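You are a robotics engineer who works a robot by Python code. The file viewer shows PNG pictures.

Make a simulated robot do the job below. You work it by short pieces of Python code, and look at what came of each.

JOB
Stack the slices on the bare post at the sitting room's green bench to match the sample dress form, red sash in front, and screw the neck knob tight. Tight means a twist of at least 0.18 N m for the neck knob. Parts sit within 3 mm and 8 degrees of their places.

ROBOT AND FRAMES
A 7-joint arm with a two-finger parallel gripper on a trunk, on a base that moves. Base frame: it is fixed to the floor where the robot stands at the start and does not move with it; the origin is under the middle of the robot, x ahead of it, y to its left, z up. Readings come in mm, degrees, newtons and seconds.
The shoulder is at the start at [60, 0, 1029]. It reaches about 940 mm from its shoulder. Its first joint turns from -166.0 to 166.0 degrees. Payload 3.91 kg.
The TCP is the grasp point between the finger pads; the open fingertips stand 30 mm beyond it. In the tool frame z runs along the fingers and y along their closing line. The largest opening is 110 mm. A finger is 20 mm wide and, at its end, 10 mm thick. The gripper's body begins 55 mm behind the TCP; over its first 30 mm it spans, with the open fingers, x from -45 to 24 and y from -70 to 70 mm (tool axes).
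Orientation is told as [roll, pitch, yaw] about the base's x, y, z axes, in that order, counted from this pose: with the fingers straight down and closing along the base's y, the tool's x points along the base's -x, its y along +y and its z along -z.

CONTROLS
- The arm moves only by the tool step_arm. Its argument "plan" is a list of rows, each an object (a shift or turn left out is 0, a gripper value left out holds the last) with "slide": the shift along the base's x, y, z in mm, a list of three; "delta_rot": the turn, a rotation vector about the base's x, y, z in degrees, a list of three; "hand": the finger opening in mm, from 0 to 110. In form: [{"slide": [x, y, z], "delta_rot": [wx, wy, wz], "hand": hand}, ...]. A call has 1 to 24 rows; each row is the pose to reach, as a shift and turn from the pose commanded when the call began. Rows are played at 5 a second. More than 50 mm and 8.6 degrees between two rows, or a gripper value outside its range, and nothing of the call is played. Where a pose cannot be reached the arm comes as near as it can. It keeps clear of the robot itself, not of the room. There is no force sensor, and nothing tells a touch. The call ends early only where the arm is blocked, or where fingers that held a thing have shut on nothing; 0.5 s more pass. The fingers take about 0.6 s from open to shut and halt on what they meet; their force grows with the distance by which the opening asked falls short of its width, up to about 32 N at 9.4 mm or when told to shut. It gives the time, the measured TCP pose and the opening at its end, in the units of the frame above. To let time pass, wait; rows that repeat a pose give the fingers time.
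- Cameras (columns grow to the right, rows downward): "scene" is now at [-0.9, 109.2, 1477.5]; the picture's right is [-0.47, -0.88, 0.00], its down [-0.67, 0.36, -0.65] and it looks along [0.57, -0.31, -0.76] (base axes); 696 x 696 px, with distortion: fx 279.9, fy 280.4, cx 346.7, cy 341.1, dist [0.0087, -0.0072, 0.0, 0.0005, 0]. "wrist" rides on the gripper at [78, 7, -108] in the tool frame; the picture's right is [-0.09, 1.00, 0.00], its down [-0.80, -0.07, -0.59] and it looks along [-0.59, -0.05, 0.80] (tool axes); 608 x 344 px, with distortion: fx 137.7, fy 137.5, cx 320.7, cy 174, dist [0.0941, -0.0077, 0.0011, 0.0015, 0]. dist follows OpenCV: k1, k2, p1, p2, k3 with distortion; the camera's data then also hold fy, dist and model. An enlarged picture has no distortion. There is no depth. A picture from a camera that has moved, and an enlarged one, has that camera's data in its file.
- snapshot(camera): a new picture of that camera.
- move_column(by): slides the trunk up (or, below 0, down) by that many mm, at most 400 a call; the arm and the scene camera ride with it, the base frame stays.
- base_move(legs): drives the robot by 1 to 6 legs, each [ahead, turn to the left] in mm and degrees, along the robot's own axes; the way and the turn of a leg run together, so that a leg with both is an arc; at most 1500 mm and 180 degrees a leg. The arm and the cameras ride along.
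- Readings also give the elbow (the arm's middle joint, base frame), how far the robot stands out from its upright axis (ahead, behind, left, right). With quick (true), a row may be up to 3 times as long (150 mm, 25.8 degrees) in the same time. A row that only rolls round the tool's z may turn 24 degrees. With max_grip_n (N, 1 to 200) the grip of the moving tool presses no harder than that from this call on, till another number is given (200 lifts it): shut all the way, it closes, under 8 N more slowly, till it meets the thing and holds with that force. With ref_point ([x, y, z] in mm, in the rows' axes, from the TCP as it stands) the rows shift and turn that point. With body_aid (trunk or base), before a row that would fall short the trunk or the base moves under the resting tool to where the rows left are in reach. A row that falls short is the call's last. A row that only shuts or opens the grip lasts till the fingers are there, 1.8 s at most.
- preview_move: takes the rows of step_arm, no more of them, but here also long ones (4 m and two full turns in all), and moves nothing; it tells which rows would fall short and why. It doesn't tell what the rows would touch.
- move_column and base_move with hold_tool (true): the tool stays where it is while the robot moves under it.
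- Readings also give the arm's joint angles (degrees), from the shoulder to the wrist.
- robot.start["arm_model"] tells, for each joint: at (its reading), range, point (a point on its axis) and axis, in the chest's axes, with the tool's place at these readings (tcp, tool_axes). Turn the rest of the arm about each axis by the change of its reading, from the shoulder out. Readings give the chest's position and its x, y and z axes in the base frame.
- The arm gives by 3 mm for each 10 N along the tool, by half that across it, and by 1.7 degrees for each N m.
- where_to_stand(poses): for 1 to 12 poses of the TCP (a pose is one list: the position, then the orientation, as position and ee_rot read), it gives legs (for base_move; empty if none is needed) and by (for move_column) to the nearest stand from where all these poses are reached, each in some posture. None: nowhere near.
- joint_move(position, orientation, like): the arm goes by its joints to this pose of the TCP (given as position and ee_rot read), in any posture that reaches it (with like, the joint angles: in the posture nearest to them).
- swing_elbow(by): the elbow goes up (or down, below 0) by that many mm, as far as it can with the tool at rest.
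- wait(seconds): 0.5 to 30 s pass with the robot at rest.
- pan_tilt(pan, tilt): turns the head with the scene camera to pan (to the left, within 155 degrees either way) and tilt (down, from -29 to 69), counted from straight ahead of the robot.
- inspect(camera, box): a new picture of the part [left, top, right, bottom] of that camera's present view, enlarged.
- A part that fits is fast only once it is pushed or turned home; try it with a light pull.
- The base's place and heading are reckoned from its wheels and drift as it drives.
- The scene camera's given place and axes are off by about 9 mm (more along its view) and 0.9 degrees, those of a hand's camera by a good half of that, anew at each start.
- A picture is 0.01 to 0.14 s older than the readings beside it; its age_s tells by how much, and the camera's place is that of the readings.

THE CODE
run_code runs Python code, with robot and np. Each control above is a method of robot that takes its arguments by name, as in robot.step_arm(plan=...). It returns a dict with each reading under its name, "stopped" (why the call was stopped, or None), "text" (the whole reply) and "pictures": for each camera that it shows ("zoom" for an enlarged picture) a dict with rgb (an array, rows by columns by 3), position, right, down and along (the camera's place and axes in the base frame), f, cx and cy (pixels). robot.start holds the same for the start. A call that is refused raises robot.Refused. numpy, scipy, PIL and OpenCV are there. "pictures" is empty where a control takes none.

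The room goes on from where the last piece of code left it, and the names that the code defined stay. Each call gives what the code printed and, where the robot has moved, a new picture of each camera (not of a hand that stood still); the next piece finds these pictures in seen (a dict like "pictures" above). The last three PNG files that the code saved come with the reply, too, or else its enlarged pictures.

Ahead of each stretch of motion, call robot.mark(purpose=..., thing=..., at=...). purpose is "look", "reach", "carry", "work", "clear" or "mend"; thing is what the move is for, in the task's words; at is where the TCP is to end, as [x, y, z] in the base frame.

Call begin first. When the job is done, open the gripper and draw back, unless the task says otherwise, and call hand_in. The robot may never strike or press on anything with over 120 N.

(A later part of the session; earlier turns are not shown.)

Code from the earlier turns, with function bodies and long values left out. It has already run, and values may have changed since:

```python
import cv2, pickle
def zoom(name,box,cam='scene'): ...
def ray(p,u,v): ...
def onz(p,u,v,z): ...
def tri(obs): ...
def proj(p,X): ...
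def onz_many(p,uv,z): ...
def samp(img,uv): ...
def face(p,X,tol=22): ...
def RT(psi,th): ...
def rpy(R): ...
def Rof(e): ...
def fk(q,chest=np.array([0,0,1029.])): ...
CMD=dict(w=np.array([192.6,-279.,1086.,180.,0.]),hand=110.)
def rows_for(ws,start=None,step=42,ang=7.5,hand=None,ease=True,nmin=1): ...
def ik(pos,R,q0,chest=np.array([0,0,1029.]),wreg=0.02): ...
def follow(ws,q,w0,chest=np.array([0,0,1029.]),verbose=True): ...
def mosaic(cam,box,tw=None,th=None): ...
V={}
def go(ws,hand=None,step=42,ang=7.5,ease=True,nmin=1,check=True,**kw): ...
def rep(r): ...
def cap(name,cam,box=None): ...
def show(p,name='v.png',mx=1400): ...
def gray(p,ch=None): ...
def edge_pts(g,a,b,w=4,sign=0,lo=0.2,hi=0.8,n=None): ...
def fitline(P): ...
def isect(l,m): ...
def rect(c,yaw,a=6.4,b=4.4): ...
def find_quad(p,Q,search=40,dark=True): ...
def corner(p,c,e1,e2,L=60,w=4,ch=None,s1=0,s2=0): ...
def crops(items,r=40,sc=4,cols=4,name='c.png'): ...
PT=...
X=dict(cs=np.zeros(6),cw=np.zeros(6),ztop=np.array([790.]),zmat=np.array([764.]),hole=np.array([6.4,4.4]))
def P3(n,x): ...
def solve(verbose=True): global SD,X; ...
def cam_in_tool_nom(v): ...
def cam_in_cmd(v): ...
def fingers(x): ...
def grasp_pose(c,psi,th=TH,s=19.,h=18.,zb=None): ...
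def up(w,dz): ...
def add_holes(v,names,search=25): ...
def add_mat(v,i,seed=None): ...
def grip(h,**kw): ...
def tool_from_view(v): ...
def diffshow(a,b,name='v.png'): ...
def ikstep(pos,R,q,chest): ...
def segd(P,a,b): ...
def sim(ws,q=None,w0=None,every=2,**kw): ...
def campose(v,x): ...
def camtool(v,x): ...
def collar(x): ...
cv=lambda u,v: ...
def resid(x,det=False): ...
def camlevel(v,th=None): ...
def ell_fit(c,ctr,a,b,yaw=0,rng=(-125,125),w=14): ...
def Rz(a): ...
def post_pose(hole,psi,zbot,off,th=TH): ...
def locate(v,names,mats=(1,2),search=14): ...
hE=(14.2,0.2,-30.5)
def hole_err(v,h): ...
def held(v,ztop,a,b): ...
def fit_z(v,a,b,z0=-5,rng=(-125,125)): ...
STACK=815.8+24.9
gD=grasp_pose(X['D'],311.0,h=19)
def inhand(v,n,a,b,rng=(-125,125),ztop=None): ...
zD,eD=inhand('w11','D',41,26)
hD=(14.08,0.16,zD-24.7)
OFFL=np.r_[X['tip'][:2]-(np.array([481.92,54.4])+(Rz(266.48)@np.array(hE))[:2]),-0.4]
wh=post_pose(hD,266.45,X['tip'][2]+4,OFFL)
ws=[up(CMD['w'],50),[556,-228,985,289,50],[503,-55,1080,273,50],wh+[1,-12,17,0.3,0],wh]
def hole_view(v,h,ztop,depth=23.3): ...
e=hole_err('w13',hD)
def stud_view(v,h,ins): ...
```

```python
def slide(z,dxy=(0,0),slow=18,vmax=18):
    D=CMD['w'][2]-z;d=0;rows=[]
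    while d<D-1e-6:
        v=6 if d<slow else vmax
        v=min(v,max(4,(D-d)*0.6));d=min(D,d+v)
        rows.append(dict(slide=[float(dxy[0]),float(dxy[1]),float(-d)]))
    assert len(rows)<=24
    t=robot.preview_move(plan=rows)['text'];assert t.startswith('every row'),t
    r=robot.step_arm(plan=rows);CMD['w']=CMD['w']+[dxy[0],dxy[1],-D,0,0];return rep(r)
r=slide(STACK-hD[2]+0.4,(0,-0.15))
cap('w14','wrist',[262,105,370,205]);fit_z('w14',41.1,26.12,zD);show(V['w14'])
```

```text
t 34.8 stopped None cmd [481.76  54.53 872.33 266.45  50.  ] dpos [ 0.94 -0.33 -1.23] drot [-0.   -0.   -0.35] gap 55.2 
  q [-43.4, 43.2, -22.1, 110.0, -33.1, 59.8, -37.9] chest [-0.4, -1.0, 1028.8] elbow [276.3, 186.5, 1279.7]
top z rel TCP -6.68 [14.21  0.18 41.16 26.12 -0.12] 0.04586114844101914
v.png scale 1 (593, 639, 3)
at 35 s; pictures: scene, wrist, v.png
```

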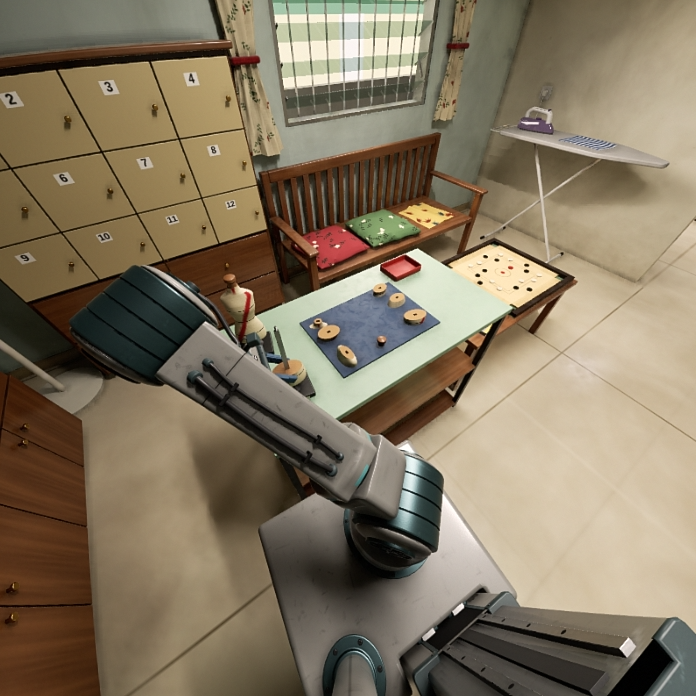

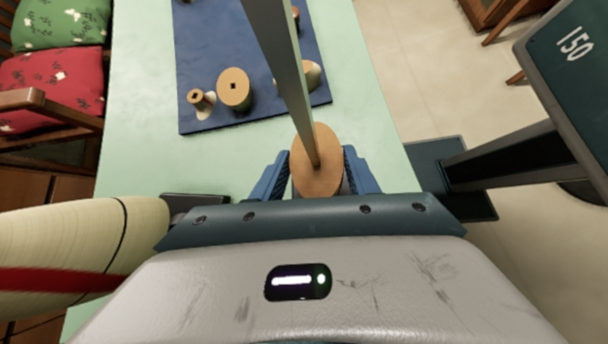

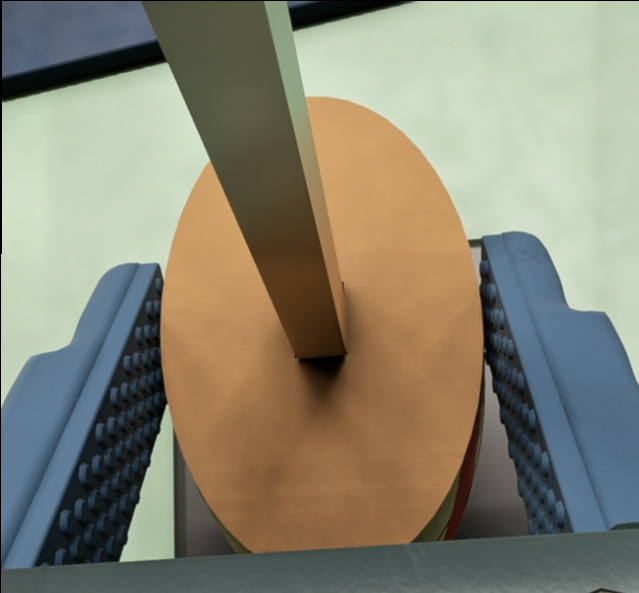

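```python
robot.mark(purpose='clear',thing='hip slice',at=[482,58,1065])
r=grip(72)
cap('w15','wrist',[262,105,370,205]);z=fit_z('w15',41.1,26.12,zD);print('top',CMD['w'][2]-0.4+z)
STACK+=24.8
gG=grasp_pose(X['G'],X['G'][3],h=18.5);print(gG)
w0=CMD['w']
ws=[w0+[0,4,100,0,0],[484,50,1068,267,50],[520,-90,1075,271,50],[600,-330,985,277,50],up(gG,45)]
q=sim(ws+[gG],every=2);show(V['w15'])
```

```text
t 35.4 stopped None cmd [481.76  54.53 872.33 266.45  50.  ] dpos [ 0.94 -0.13 -1.03] drot [-0.   -0.   -0.35] gap 72.2 
  q [-43.4, 43.1, -22.1, 110.0, -33.1, 59.8, -37.9] chest [-0.4, -1.0, 1028.8] elbow [276.3, 186.5, 1279.7]
top z rel TCP -8.0 [14.34  0.49 41.26 26.12 -0.21] 0.02619244439147723
top 863.9322949669337
[ 647.91 -436.24  795.31  279.61   50.  ]
rows 22
[482.  56. 893. 266.  50.] q [-44.  41. -22. 110. -33.  62. -39.] elb [ 268.  179. 1294.] fore/hand post [172, 17] samp [233, 203]
[482.  59. 973. 266.  50.] q [-45.  32. -23. 108. -34.  71. -45.] elb [ 232.  150. 1334.] fore/hand post [191, 19] samp [239, 204]
[ 483.   54. 1054.  267.   50.] q [-46.  24. -25. 105. -35.  80. -51.] elb [ 201.  121. 1362.] fore/hand post [232, 28] samp [266, 204]
[ 500.  -14. 1074.  269.   50.] q [-40.  21. -28. 106. -40.  75. -58.] elb [ 197.   93. 1373.] fore/hand post [204, 70] samp [244, 203]
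[ 521.  -93. 1075.  271.   50.] q [-33.  21. -31. 107. -44.  66. -65.] elb [ 208.   73. 1373.] fore/hand post [182, 125] samp [229, 213]
[ 544. -169. 1063.  273.   50.] q [-25.  24. -33. 105. -46.  56. -71.] elb [ 234.   57. 1363.] fore/hand post [181, 169] samp [229, 228]
[ 568. -242. 1036.  275.   50.] q [-16.  30. -34. 102. -46.  46. -76.] elb [ 274.   38. 1342.] fore/hand post [196, 199] samp [245, 245]
[ 592. -309.  999.  276.   50.] q [ -7.  38. -33.  96. -45.  38. -80.] elb [ 318.    9. 1310.] fore/hand post [211, 236] samp [276, 276]
[ 617. -370.  952.  278.   50.] q [  2.  47. -31.  88. -44.  32. -83.] elb [ 358.  -30. 1266.] fore/hand post [216, 283] samp [306, 317]
[ 640. -420.  893.  279.   50.] q [  9.  57. -29.  78. -43.  28. -84.] elb [ 389.  -69. 1210.] fore/hand post [209, 332] samp [320, 359]
[ 648. -436.  816.  280.   50.] q [ 10.  67. -30.  73. -43.  25. -79.] elb [ 413.  -82. 1149.] fore/hand post [178, 349] samp [313, 374]
[ 648. -436.  795.  280.   50.] q [ 10.  69. -30.  72. -43.  24. -78.] elb [ 418.  -82. 1134.] fore/hand post [168, 349] samp [310, 374]
v.png scale 1 (593, 639, 3)
at 35 s; pictures: scene, wrist, v.png
```

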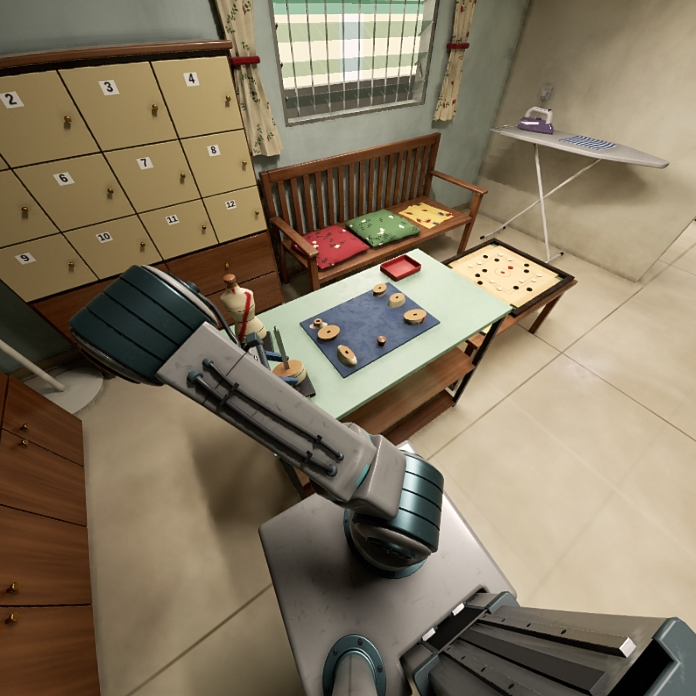

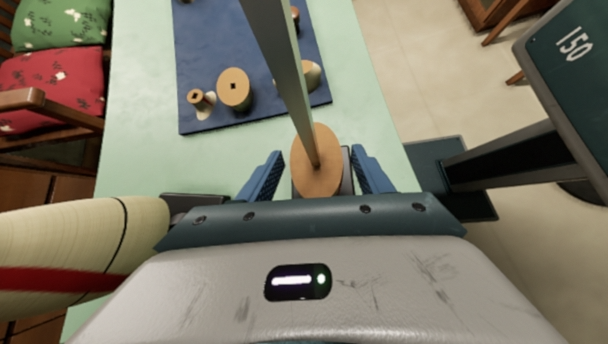

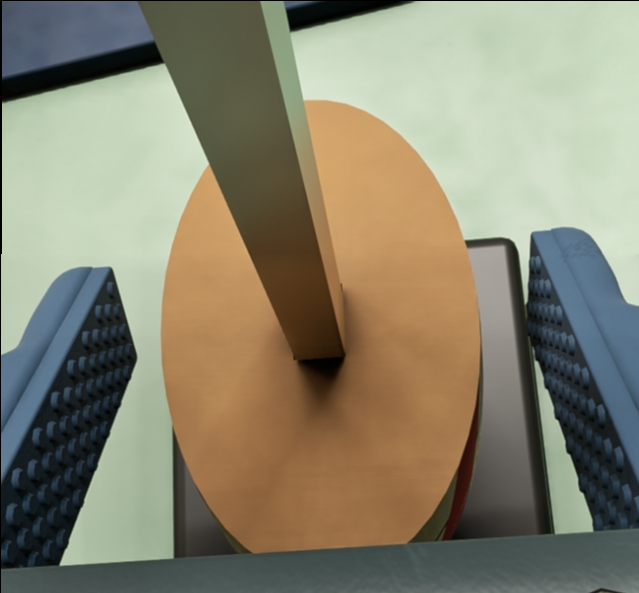

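```python
robot.mark(purpose='reach',thing='upper hip slice',at=gG[:3].tolist())
r=go(ws)
cap('w16','wrist',[200,70,480,205]);show(V['w16']);locate('w16','GH',mats=(2,),search=25);print(X['G'],X['ztop'],X['zmat'])
def scene_cam(v):
    """scene view with its pose tied to s0 by the sample's picture"""
    A=V['s0'];B=V[v];T=cv2.cvtColor(A['rgb'][170:700,80:380],cv2.COLOR_RGB2GRAY).astype(np.float32);G=cv2.cvtColor(B['rgb'],cv2.COLOR_RGB2GRAY).astype(np.float32)
    hp=lambda a:cv2.GaussianBlur(a,(0,0),1)-cv2.GaussianBlur(a,(0,0),3)
    m=cv2.matchTemplate(hp(G),hp(T),cv2.TM_CCOEFF_NORMED);_,sc,_,(x,y)=cv2.minMaxLoc(m)
    sx=x+0.5*(m[y,x-1]-m[y,x+1])/(m[y,x-1]-2*m[y,x]+m[y,x+1]);sy=y+0.5*(m[y-1,x]-m[y+1,x])/(m[y-1,x]-2*m[y,x]+m[y+1,x])
    c=campose('s0',X);c.update(rgb=B['rgb'],cx=A['cx']+sx-80,cy=A['cy']+sy-170);print('match',round(sc,2),'shift',round(c['cx']-B['cx'],1),round(c['cy']-B['cy'],1));return c
def stack_top(v,z,a,b):
    c=scene_cam(v);t=np.linspace(0,2*np.pi,37)
    E=lambda z:proj(c,np.r_[X['tip'][:2],z]+np.c_[a*np.cos(t),b*np.sin(t),0*t]@Rz(86.43).T)
    g=cv2.GaussianBlur(c['rgb'].astype(np.float32),(0,0),0.7);g=g[...,0]-g[...,1]*0.8
    best=[]
    for zz in np.arange(z-5,z+5,0.2):
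        U=E(zz);n=U-U.mean(0);n/=np.linalg.norm(n,axis=1)[:,None];best.append((np.mean(samp(g,U-n)-samp(g,U+n)),zz))
    zz=max(best)[1];print('stack top',round(zz,1))
    pts=np.vstack([E(zz)[::3],proj(c,X['tip'])]);im=cv2.resize(c['rgb'],None,fx=1.5,fy=1.5,interpolation=cv2.INTER_CUBIC)
    for q in pts: cv2.drawMarker(im,tuple(int(x) for x in ((q+.5)*1.5-.5).round()),(255,0,255),0,6,1)
    show(im,'s.png',1300);return zz
cap('s16','scene',[210,265,326,415]);stack_top('s16',864.5,41.1,26.1)
```

```text
t 40.1 stopped None cmd [ 647.91 -436.24  840.31  279.61   50.  ] dpos [-0.91 -0.46  0.79] drot [ 0.07  0.21 -0.14] gap 72.2 
  q [11.1, 63.6, -27.7, 73.2, -44.3, 26.5, -81.1] chest [-0.6, -1.1, 1029.3] elbow [408.0, -82.9, 1170.1]
v.png scale 0.875 (789, 1600, 3)
G score 0.98 shift [4.47 1.25]
H score 0.98 shift [6.09 1.61]
m 2 shift [0.25 0.59]
cost 87.5 n 646
big: {('w3', 'D'): 1.8, ('w1', 'm1'): 1.5, 'cw': 1.6, 'ew4': 2.2, 'ew6': 1.8, 'ew8': 1.7, 'ew10': 3.9, 'dz': 2.3, 'fingers': 2.8}
w16 tool - cmd [-0.51 -1.24 -0.71] [0.03 0.15 0.07]  read - cmd [-0.91 -0.46  0.79]
[ 649.94 -450.42   -0.31  279.54] [789.9] [764.97]
match 0.95 shift -0.9 0.4
stack top 864.5
s.png scale 0.9658246656760773 (1346, 1041, 3)
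at 40 s; pictures: scene, wrist, v.png, s.png
```

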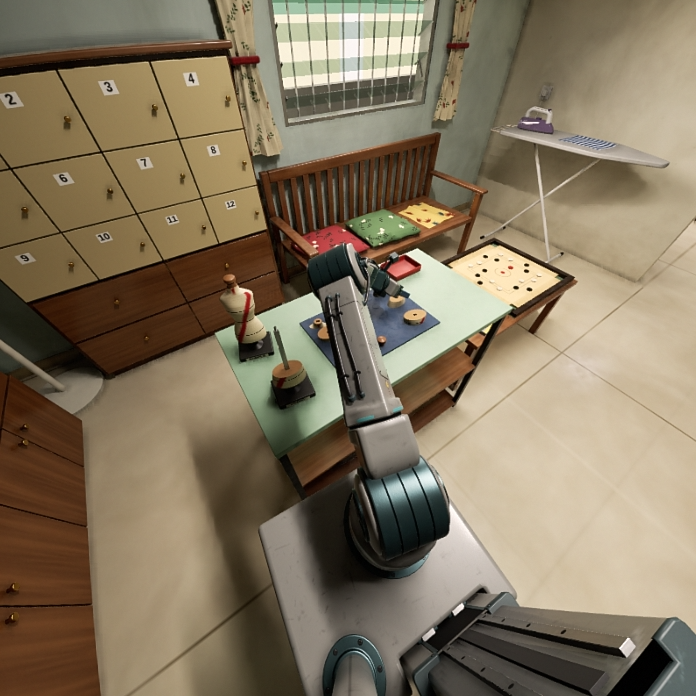

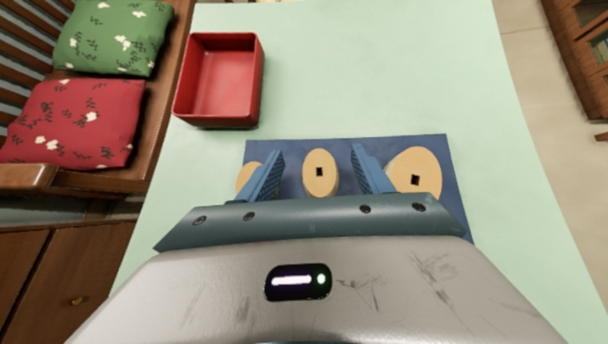

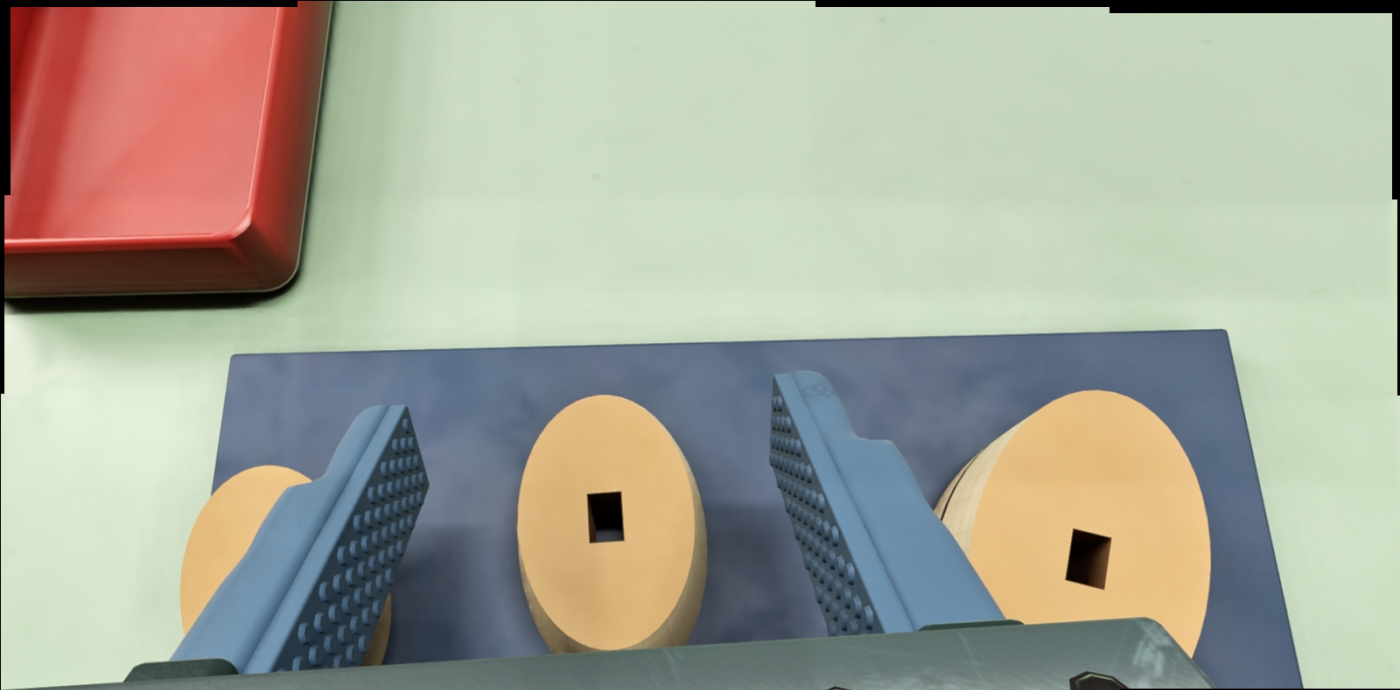

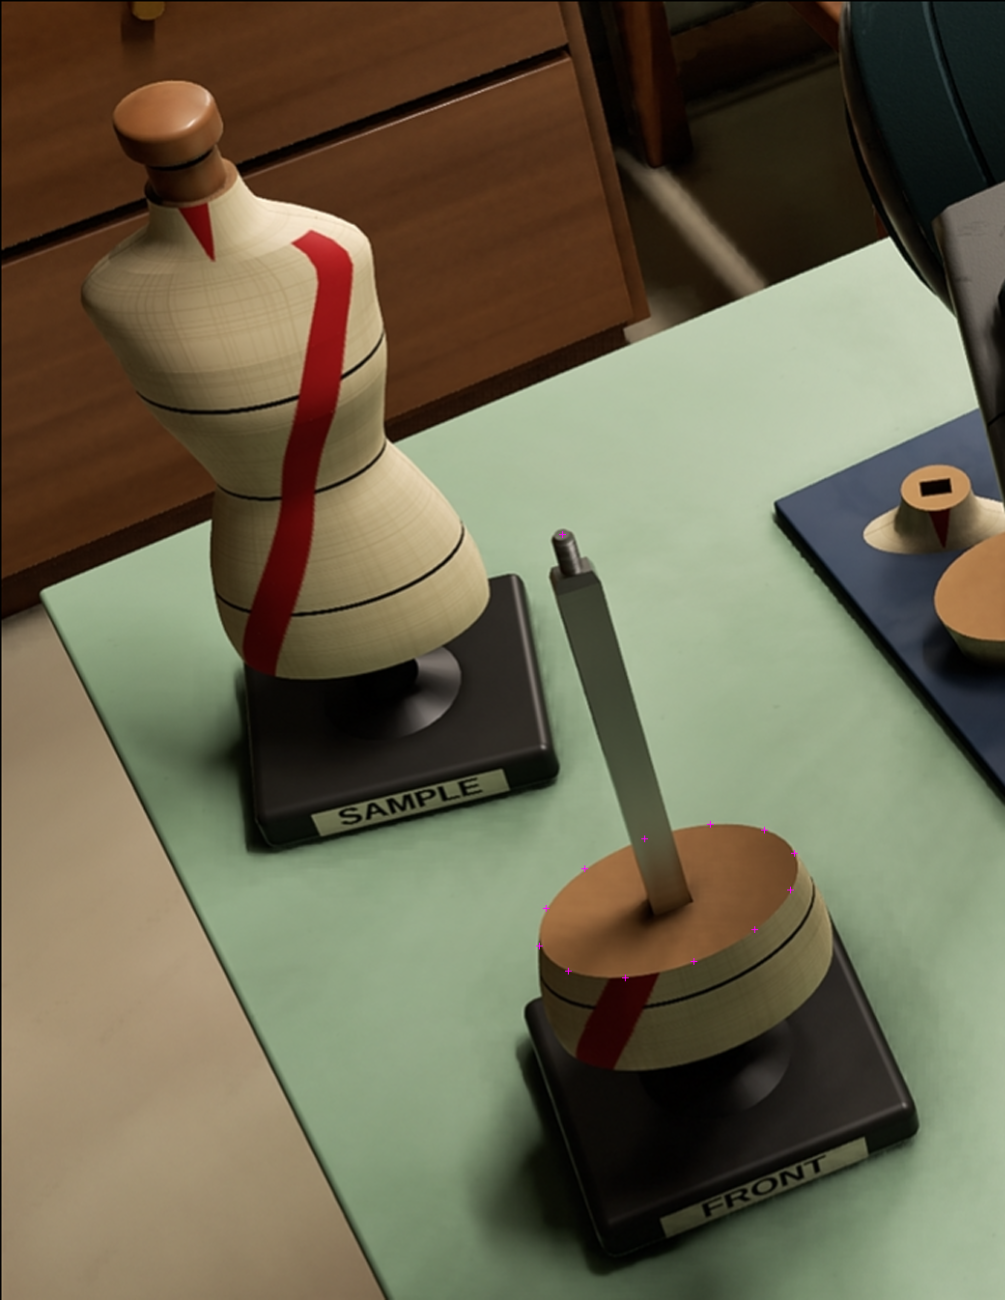

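```python
STACK=864.5
gG=grasp_pose(X['G'],279.5,s=21,h=17.6);gG[:2]+=[0.5,0.9];print(gG)
r=go([gG],step=25)
r=grip(0,max_grip_n=16)
cap('w17','wrist',[262,105,370,205]);show(V['w17'],mx=900);
zG,eG=inhand('w17','G',32.3,21.3)
```

```text
[ 647.78 -433.65  796.07  279.5    50.  ]
t 41.0 stopped None cmd [ 647.78 -433.65  796.07  279.5    50.  ] dpos [0.72 1.35 1.13] drot [-0.13  0.17  0.17] gap 72.2 
  q [10.1, 68.7, -29.2, 71.8, -44.7, 24.5, -76.8] chest [-0.3, -1.2, 1029.3] elbow [417.2, -83.3, 1135.5]
t 42.5 stopped None cmd [ 647.78 -433.65  796.07  279.5    50.  ] dpos [-0.68 -0.95  0.73] drot [-0.13  0.17  0.17] gap 50.3 
  q [10.1, 68.7, -29.3, 71.9, -44.8, 24.3, -76.8] chest [-0.4, -1.2, 1029.3] elbow [417.2, -83.3, 1135.5]
v.png scale 1 (593, 639, 3)
w17 tool - cmd [ 0.29  0.63 -0.74] [-0.01  0.13  0.26]  read - cmd [-0.68 -0.95  0.73]
w17 hole 0.98 [16.28  0.04 -5.74] [22.47  4.19 10.15  4.26 10.08 -4.11 22.39 -4.17] ellipse (array([16.28,  0.04, 31.87, 21.46, -0.19]), 0.014534759214137667)
at 43 s; pictures: scene, wrist, v.png
```

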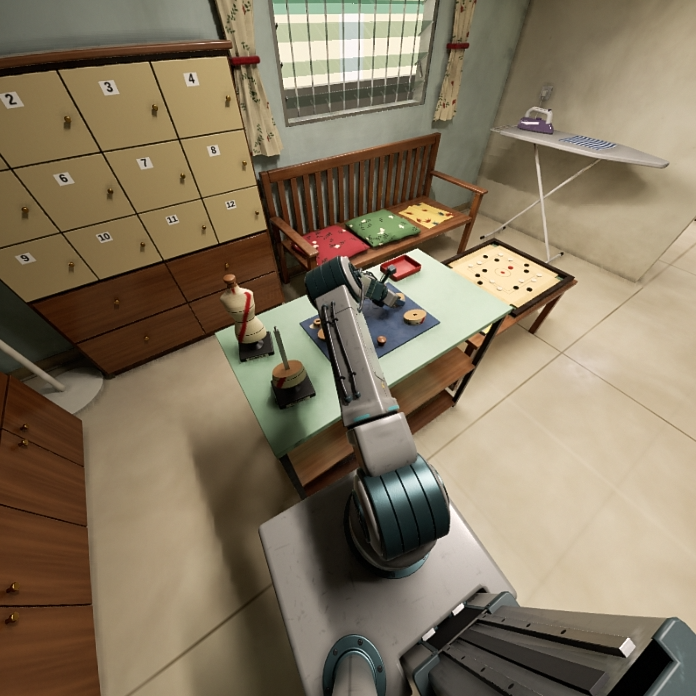

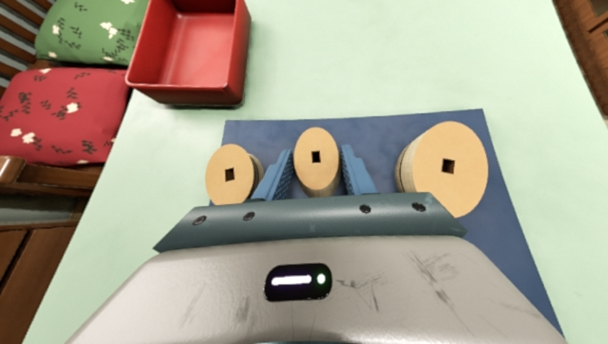

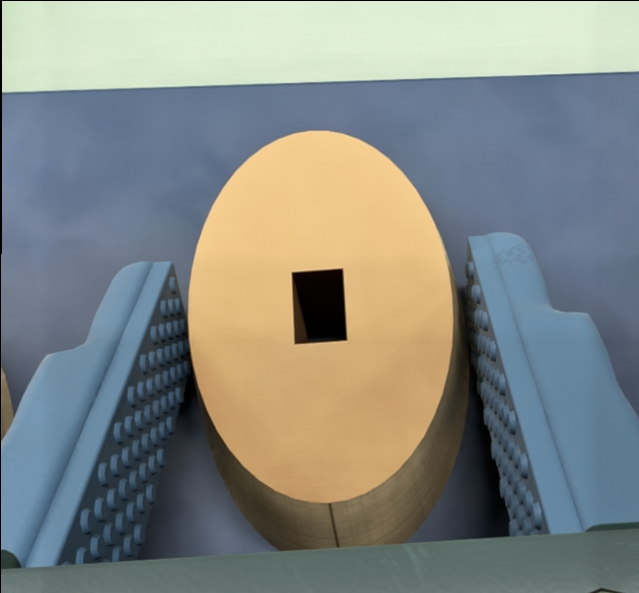

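```python
hG=(16.28,0.04,zG-24.7)
wh=post_pose(hG,86.5,X['tip'][2]+5,np.array([0,0,-0.4]));print(wh)
w0=CMD['w']
ws1=[up(w0,36),w0+[-14,16,68,-12,0]]
ws2=[[500,-235,945,180,50],[476,-40,1068,108,50],wh+[0,-8,14,2,0],wh]
q=sim(ws1,step=25);q=sim(ws2,q=q,w0=ws1[-1],ang=8.3)
sim([up(wh,-170)],q=q,w0=wh)
robot.mark(purpose='carry',thing='upper hip slice',at=[wh[0],wh[1],STACK-hG[2]])
r=go(ws1,step=25)
cap('w18','wrist',[262,105,370,205]);show(V['w18'],mx=900);inhand('w18','G',32.3,21.3,ztop=zG)
```

```text
[ 480.12   24.28 1062.24   86.5    50.  ]
rows 5
[ 648. -434.  806.  280.   50.] q [ 10.  67. -29.  73. -45.  25. -77.] elb [ 415.  -83. 1144.] fore/hand post [175, 347] samp [312, 371]
[ 645. -430.  847.  277.   50.] q [ 10.  63. -28.  73. -43.  29. -80.] elb [ 404.  -81. 1172.] fore/hand post [192, 345] samp [315, 366]
[ 634. -418.  864.  268.   50.] q [  9.  62. -27.  71. -39.  40. -78.] elb [ 403.  -75. 1178.] fore/hand post [190, 339] samp [305, 350]
rows 23
[ 625. -410.  866.  263.   50.] q [  9.  62. -27.  72. -38.  43. -76.] elb [ 404.  -71. 1180.] fore/hand post [187, 335] samp [300, 344]
[ 590. -380.  877.  247.   50.] q [  6.  61. -28.  71. -31.  57. -69.] elb [ 404.  -58. 1184.] fore/hand post [179, 323] samp [285, 324]
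[ 560. -347.  891.  230.   50.] q [  5.  60. -28.  70. -25.  71. -62.] elb [ 403.  -51. 1188.] fore/hand post [178, 319] samp [277, 314]
[ 534. -311.  907.  214.   50.] q [  5.  60. -29.  69. -17.  83. -54.] elb [ 401.  -50. 1194.] fore/hand post [182, 320] samp [277, 312]
[ 513. -275.  925.  197.   50.] q [  5.  58. -30.  69. -10.  94. -45.] elb [ 397.  -50. 1202.] fore/hand post [191, 309] samp [283, 316]
[ 500. -236.  944.  180.   50.] q [  5.  56. -30.  69.  -1. 103. -34.] elb [ 390.  -51. 1214.] fore/hand post [203, 275] samp [293, 323]
[ 492. -195.  971.  164.   50.] q [  5.  53. -32.  72.  10. 109. -22.] elb [ 378.  -47. 1235.] fore/hand post [219, 234] samp [307, 325]
[ 484. -151. 1005.  147.   50.] q [  3.  47. -34.  78.  21. 113.  -8.] elb [ 357.  -36. 1266.] fore/hand post [241, 189] samp [325, 309]
[ 479. -104. 1038.  131.   50.] q [ -1.  40. -37.  86.  32. 112.   7.] elb [ 327.  -18. 1301.] fore/hand post [261, 143] samp [342, 283]
[ 476.  -57. 1063.  114.   50.] q [ -7.  32. -41.  96.  43. 107.  22.] elb [ 289.    1. 1335.] fore/hand post [273, 102] samp [352, 256]
[ 478.  -12. 1074.   98.   50.] q [-14.  25. -44. 106.  53.  97.  36.] elb [ 244.   18. 1363.] fore/hand post [267, 66] samp [350, 232]
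[ 480.   24. 1062.   86.   50.] q [-20.  20. -45. 114.  59.  86.  43.] elb [ 216.   27. 1377.] fore/hand post [237, 35] samp [338, 217]
rows 6
[ 480.   24. 1045.   86.   50.] q [-19.  22. -45. 115.  60.  85.  41.] elb [ 226.   29. 1372.] fore/hand post [226, 21] samp [332, 217]
[480.  24. 977.  86.  50.] q [-17.  30. -42. 119.  65.  82.  31.] elb [ 271.   35. 1345.] fore/hand post [187, 14] samp [313, 217]
[480.  24. 909.  86.  50.] q [-14.  38. -39. 120.  71.  80.  22.] elb [ 317.   37. 1309.] fore/hand post [157, 15] samp [308, 217]
[480.  24. 892.  86.  50.] q [-13.  41. -38. 120.  73.  79.  20.] elb [ 328.   37. 1298.] fore/hand post [150, 15] samp [307, 217]
t 43.9 stopped None cmd [ 633.78 -417.65  864.07  267.5    50.  ] dpos [-0.38  0.25  0.33] drot [ 0.1 -0.  -0. ] gap 50.3 
  q [9.5, 61.8, -26.7, 71.6, -39.5, 39.3, -78.1] chest [-0.4, -1.2, 1029.3] elbow [404.8, -75.6, 1176.6]
v.png scale 1 (593, 639, 3)
w18 hole 0.97 [16.28  0.06 -5.74] [22.49  4.2  10.16  4.28 10.05 -4.11 22.42 -4.14] ellipse (array([16.27,  0.06, 31.8 , 21.47, -0.27]), 0.019093397920432728)
at 44 s; pictures: scene, wrist, v.png
```

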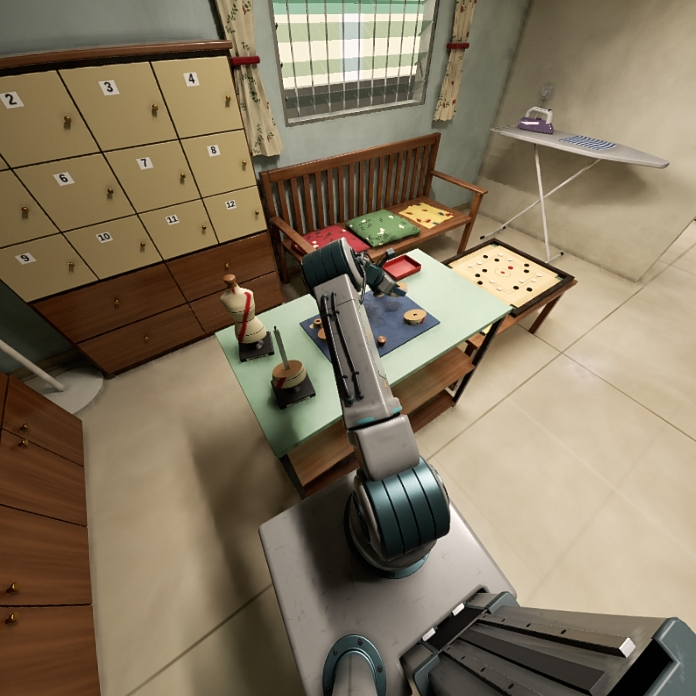

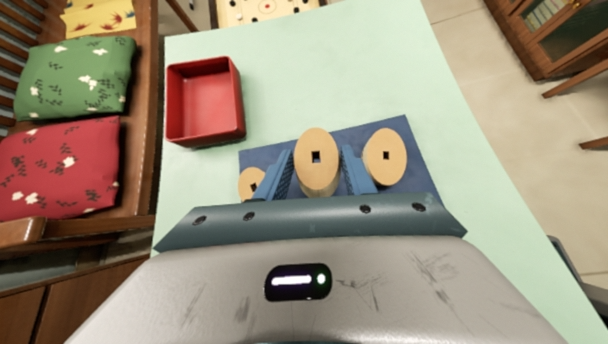

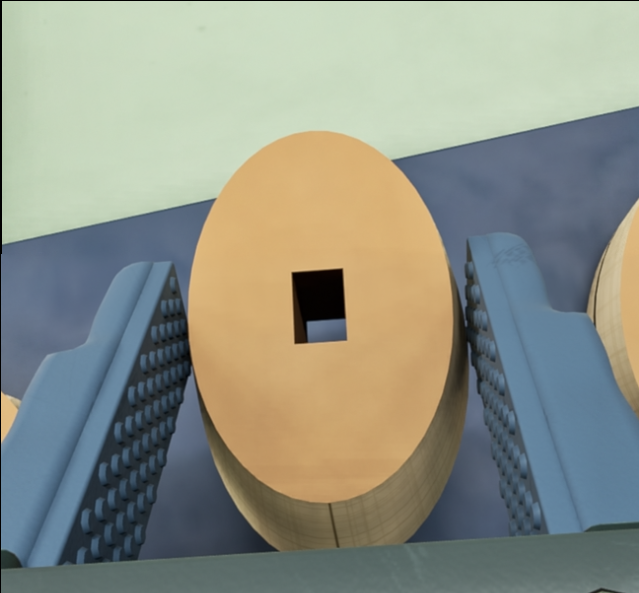

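```python
ws2=[[500,-265,900,185,50],[468,-160,965,128,50],[476,-48,1072,88,50]]
q=sim(ws2,ang=8.3,every=3)
r=go(ws2,ang=8.3)
cap('w19','wrist',[200,50,480,205]);show(V['w19']);inhand('w19','G',32.3,21.3,ztop=zG)
q=proj(campose('w19',X),X['tip']);print(q);crops([('tip',V['w19'],q)],r=40,sc=8,cols=1)
```

```text
rows 23
[ 625. -410.  864.  263.   50.] q [  9.  62. -27.  72. -38.  43. -76.] elb [ 404.  -71. 1179.] fore/hand post [186, 334] samp [300, 344]
[ 575. -365.  870.  239.   50.] q [  6.  62. -28.  71. -28.  63. -65.] elb [ 407.  -55. 1179.] fore/hand post [173, 320] samp [279, 318]
[ 534. -319.  882.  214.   50.] q [  6.  62. -28.  69. -18.  81. -54.] elb [ 407.  -55. 1179.] fore/hand post [175, 325] samp [278, 318]
[ 504. -274.  897.  190.   50.] q [  7.  61. -29.  68.  -6.  95. -40.] elb [ 403.  -64. 1185.] fore/hand post [188, 312] samp [293, 335]
[ 484. -231.  916.  166.   50.] q [  9.  58. -30.  72.   8. 104. -24.] elb [ 392.  -71. 1204.] fore/hand post [210, 269] samp [318, 358]
[ 470. -187.  945.  141.   50.] q [  9.  51. -32.  81.  23. 106.  -8.] elb [ 370.  -69. 1242.] fore/hand post [241, 226] samp [351, 350]
[ 468. -132.  988.  117.   50.] q [  5.  42. -36.  93.  38. 104.  11.] elb [ 332.  -47. 1293.] fore/hand post [269, 171] samp [378, 310]
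[ 474.  -61. 1059.   92.   50.] q [ -5.  26. -42. 106.  52.  96.  34.] elb [ 253.   -8. 1359.] fore/hand post [293, 104] samp [393, 260]
[ 476.  -48. 1072.   88.   50.] q [ -8.  23. -42. 108.  54.  93.  39.] elb [ 234.   -3. 1369.] fore/hand post [295, 96] samp [393, 251]
t 48.9 stopped None cmd [ 476.  -48. 1072.   88.   50.] dpos [1.4 1.  0.6] drot [-0.1  0.  -0.4] gap 50.3 
  q [-8.6, 22.8, -43.5, 108.0, 54.1, 93.5, 39.2] chest [-0.4, -1.0, 1029.4] elbow [235.6, 0.6, 1367.5]
v.png scale 0.875 (897, 1600, 3)
w19 hole 0.92 [16.15 -0.01 -5.74] [22.41  4.15  9.91  4.23  9.93 -4.19 22.35 -4.22] ellipse (array([16.12,  0.01, 31.82, 21.4 , -0.2 ]), 0.023646377335188967)
[[680.48 363.63]]
at 49 s; pictures: scene, wrist, v.png, c.png
```

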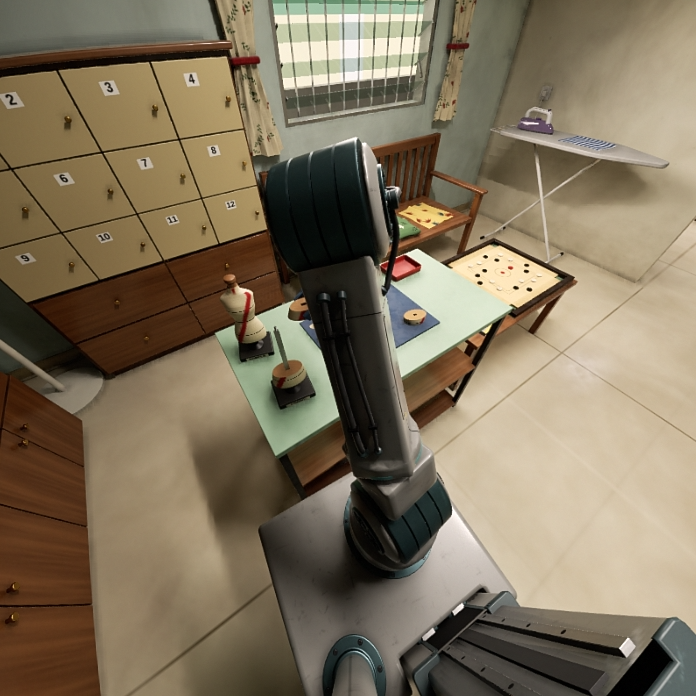

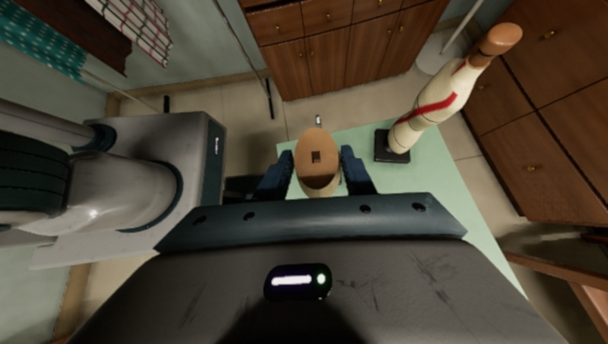

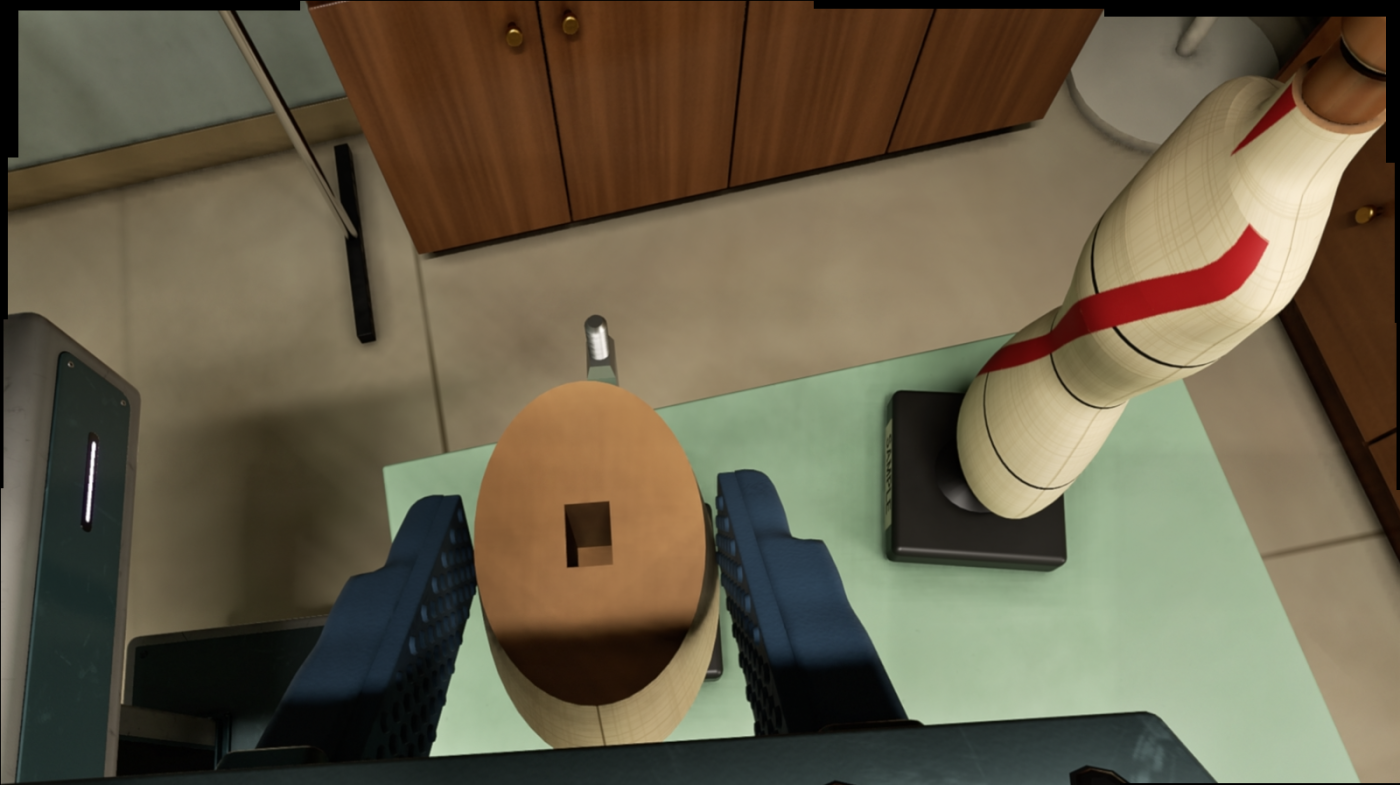

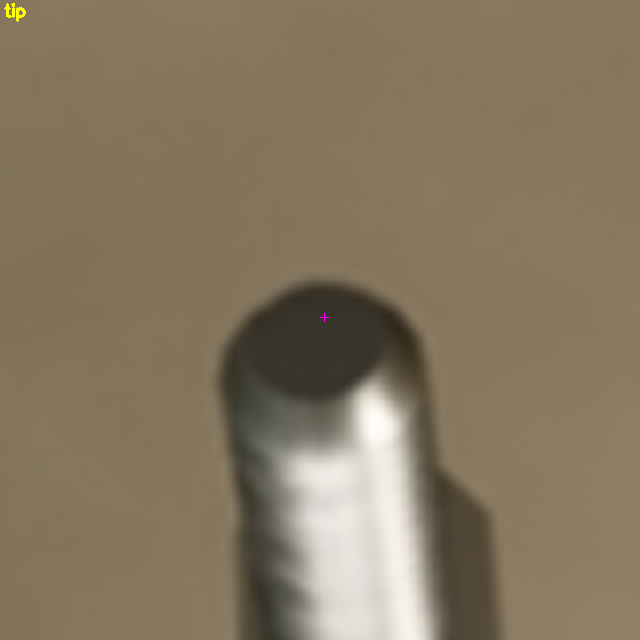

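```python
PT['w19','tip']=(679.75,366.75);solve(False);p,R=tool_from_view('w19');print(X['tip'])
OFFR=p-CMD['w'][:3];OFFR=np.r_[OFFR[:2]*0.7,-0.4];print(OFFR)
def onto(pre,wh,ins=15,**kw):
    """path through pre to wh (just above the stud), then slowly down by ins"""
    rows,P=rows_for(pre+[wh],**kw)
    for d in np.linspace(0,ins,int(np.ceil(ins/5.5))+1)[1:]:
        rows.append(dict(rows[len(P)-1],slide=[float(x) for x in wh[:3]-CMD['w'][:3]-[0,0,d]]))
    assert len(rows)<=24,len(rows)
    t=robot.preview_move(plan=rows)['text'];assert t.startswith('every row'),t
    r=robot.step_arm(plan=rows);CMD['w']=up(wh,-ins);return rep(r)
hG=(16.15,0.0,zG-24.7)
wh=post_pose(hG,86.7,X['tip'][2]+4,OFFR);print(wh)
r=onto([wh+[0,-3,11,0,0]],wh,step=18)
cap('w20','wrist',[262,105,370,205]);inhand('w20','G',32.3,21.3,ztop=zG);stud_view('w20',hG,11);
show(zoom('x',[250,295,308,353]))
```

```text
cost 87.7 n 654
big: {('w3', 'D'): 1.8, ('w1', 'm1'): 1.5, 'cw': 1.7, 'ew4': 2.1, 'ew6': 1.7, 'ew8': 1.7, 'ew10': 3.9, 'dz': 2.4, 'fingers': 2.8}
w19 tool - cmd [-0.04 -2.07 -0.75] [-0.05  0.19 -0.21]  read - cmd [1.4 1.  0.6]
[ 481.02   40.31 1026.1 ]
[-0.03 -1.45 -0.4 ]
[ 480.12   25.64 1060.94   86.7    50.  ]
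t 51.2 stopped None cmd [ 480.12   25.64 1045.94   86.7    50.  ] dpos [-0.02 -0.64  0.96] drot [-0.1   0.01 -0.  ] gap 50.3 
  q [-16.9, 21.0, -41.3, 114.8, 59.2, 83.9, 41.8] chest [-0.6, -1.3, 1029.1] elbow [221.3, 21.1, 1374.0]
w20 hole 0.96 [16.28 -0.02 -5.74] [22.48  4.15 10.15  4.2  10.07 -4.17 22.43 -4.25] ellipse (array([16.23,  0.  , 31.75, 21.38, -0.16]), 0.02392326534493766)
v.png scale 1 (696, 696, 3)
at 51 s; pictures: scene, wrist, c.png, v.png
```

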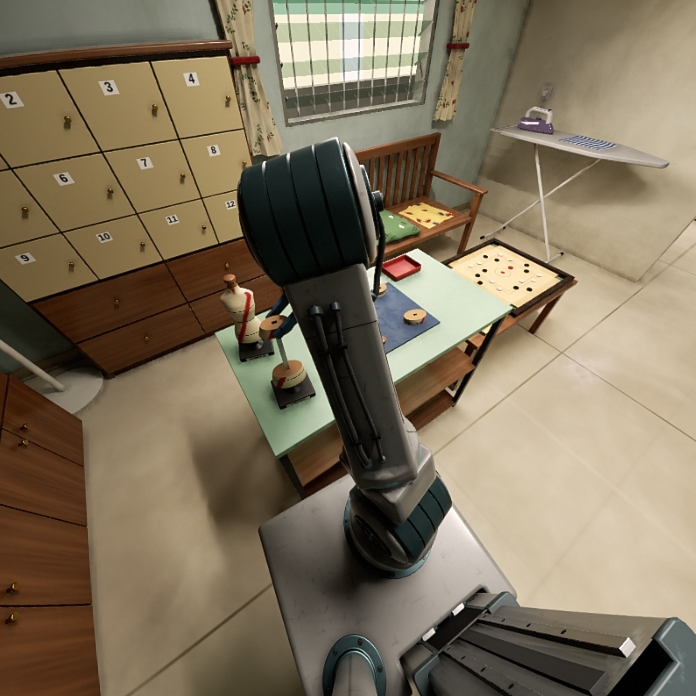

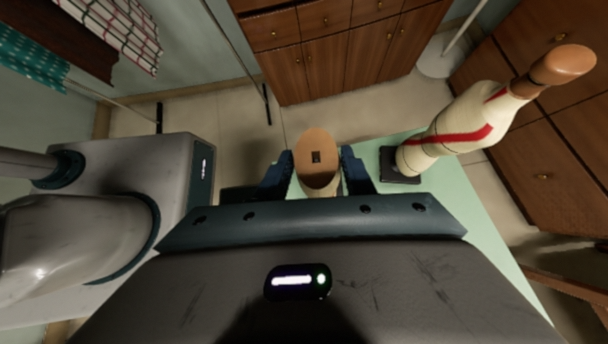

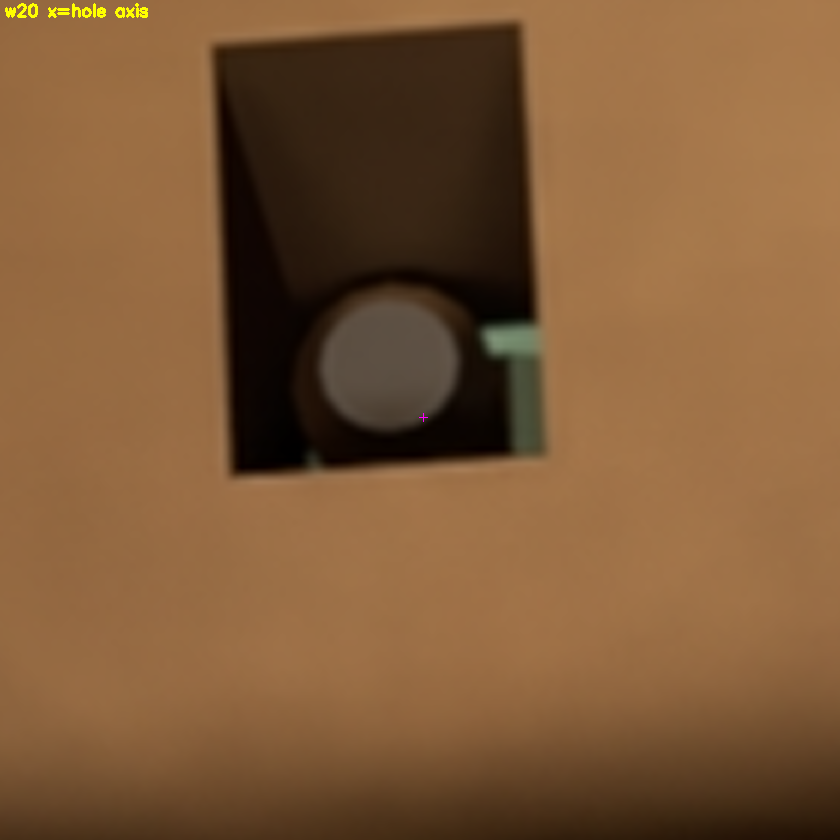

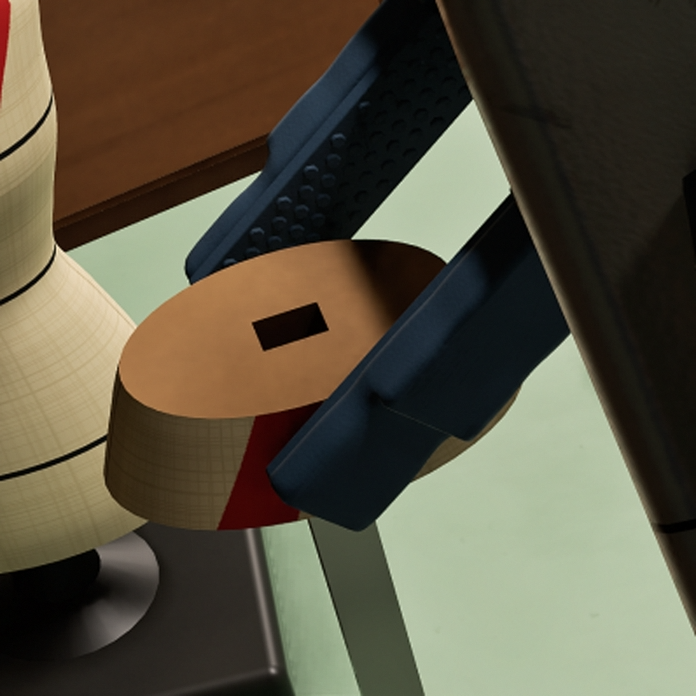

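```python
def stud_corr(v,h,ins,uv,h_true=None):
    c=camlevel(v);q=proj(c,[h[0],h[1],h[2]+ins])[0].round()+(np.array(uv)-420)/6
    S=onz(c,*q,h[2]+ins);ht=h if h_true is None else h_true
    d=(Rz(V[v]['cmd'][3])@np.r_[S[:2]-np.array(ht[:2]),0])[:2];print('correction',d);return d,q
def slide(z,dxy=(0,0),slow=18,vmax=18,dpsi=0):
    D=CMD['w'][2]-z;d=0;rows=[]
    while d<D-1e-6:
        v=6 if d<slow else vmax
        if d==0 and np.hypot(*dxy)>0.6: v=1.5
        v=min(v,max(4,(D-d)*0.6));d=min(D,d+v)
        rows.append(dict(slide=[float(dxy[0]),float(dxy[1]),float(-d)],delta_rot=[0,0,float(dpsi)]))
    assert len(rows)<=24
    t=robot.preview_move(plan=rows)['text'];assert t.startswith('every row'),t
    r=robot.step_arm(plan=rows);CMD['w']=CMD['w']+[dxy[0],dxy[1],-D,dpsi,0];return rep(r)
d,q=stud_corr('w20',hG,11,(389,366),(16.25,0))
OFFR=np.r_[OFFR[:2]-d,-0.4];print(OFFR)
r=slide(STACK-hG[2]+0.3,d)
cap('w21','wrist',[262,105,370,205]);fit_z('w21',31.8,21.42,zG);show(V['w21'])
```

```text
correction [-0.82  1.63]
[ 0.79 -3.09 -0.4 ]
t 54.0 stopped None cmd [479.29  27.27 895.24  86.7   50.  ] dpos [ 0.21 -0.07  2.06] drot [-0.01 -0.13  0.05] gap 50.3 
  q [-10.9, 38.9, -34.7, 120.2, 71.2, 77.4, 20.8] chest [0.9, -0.4, 1029.8] elbow [323.0, 29.4, 1306.5]
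top z rel TCP -6.03 [16.28 -0.   31.79 21.42 -0.25] 0.03768773348764238
v.png scale 1 (593, 639, 3)
at 54 s; pictures: scene, wrist, v.png
```

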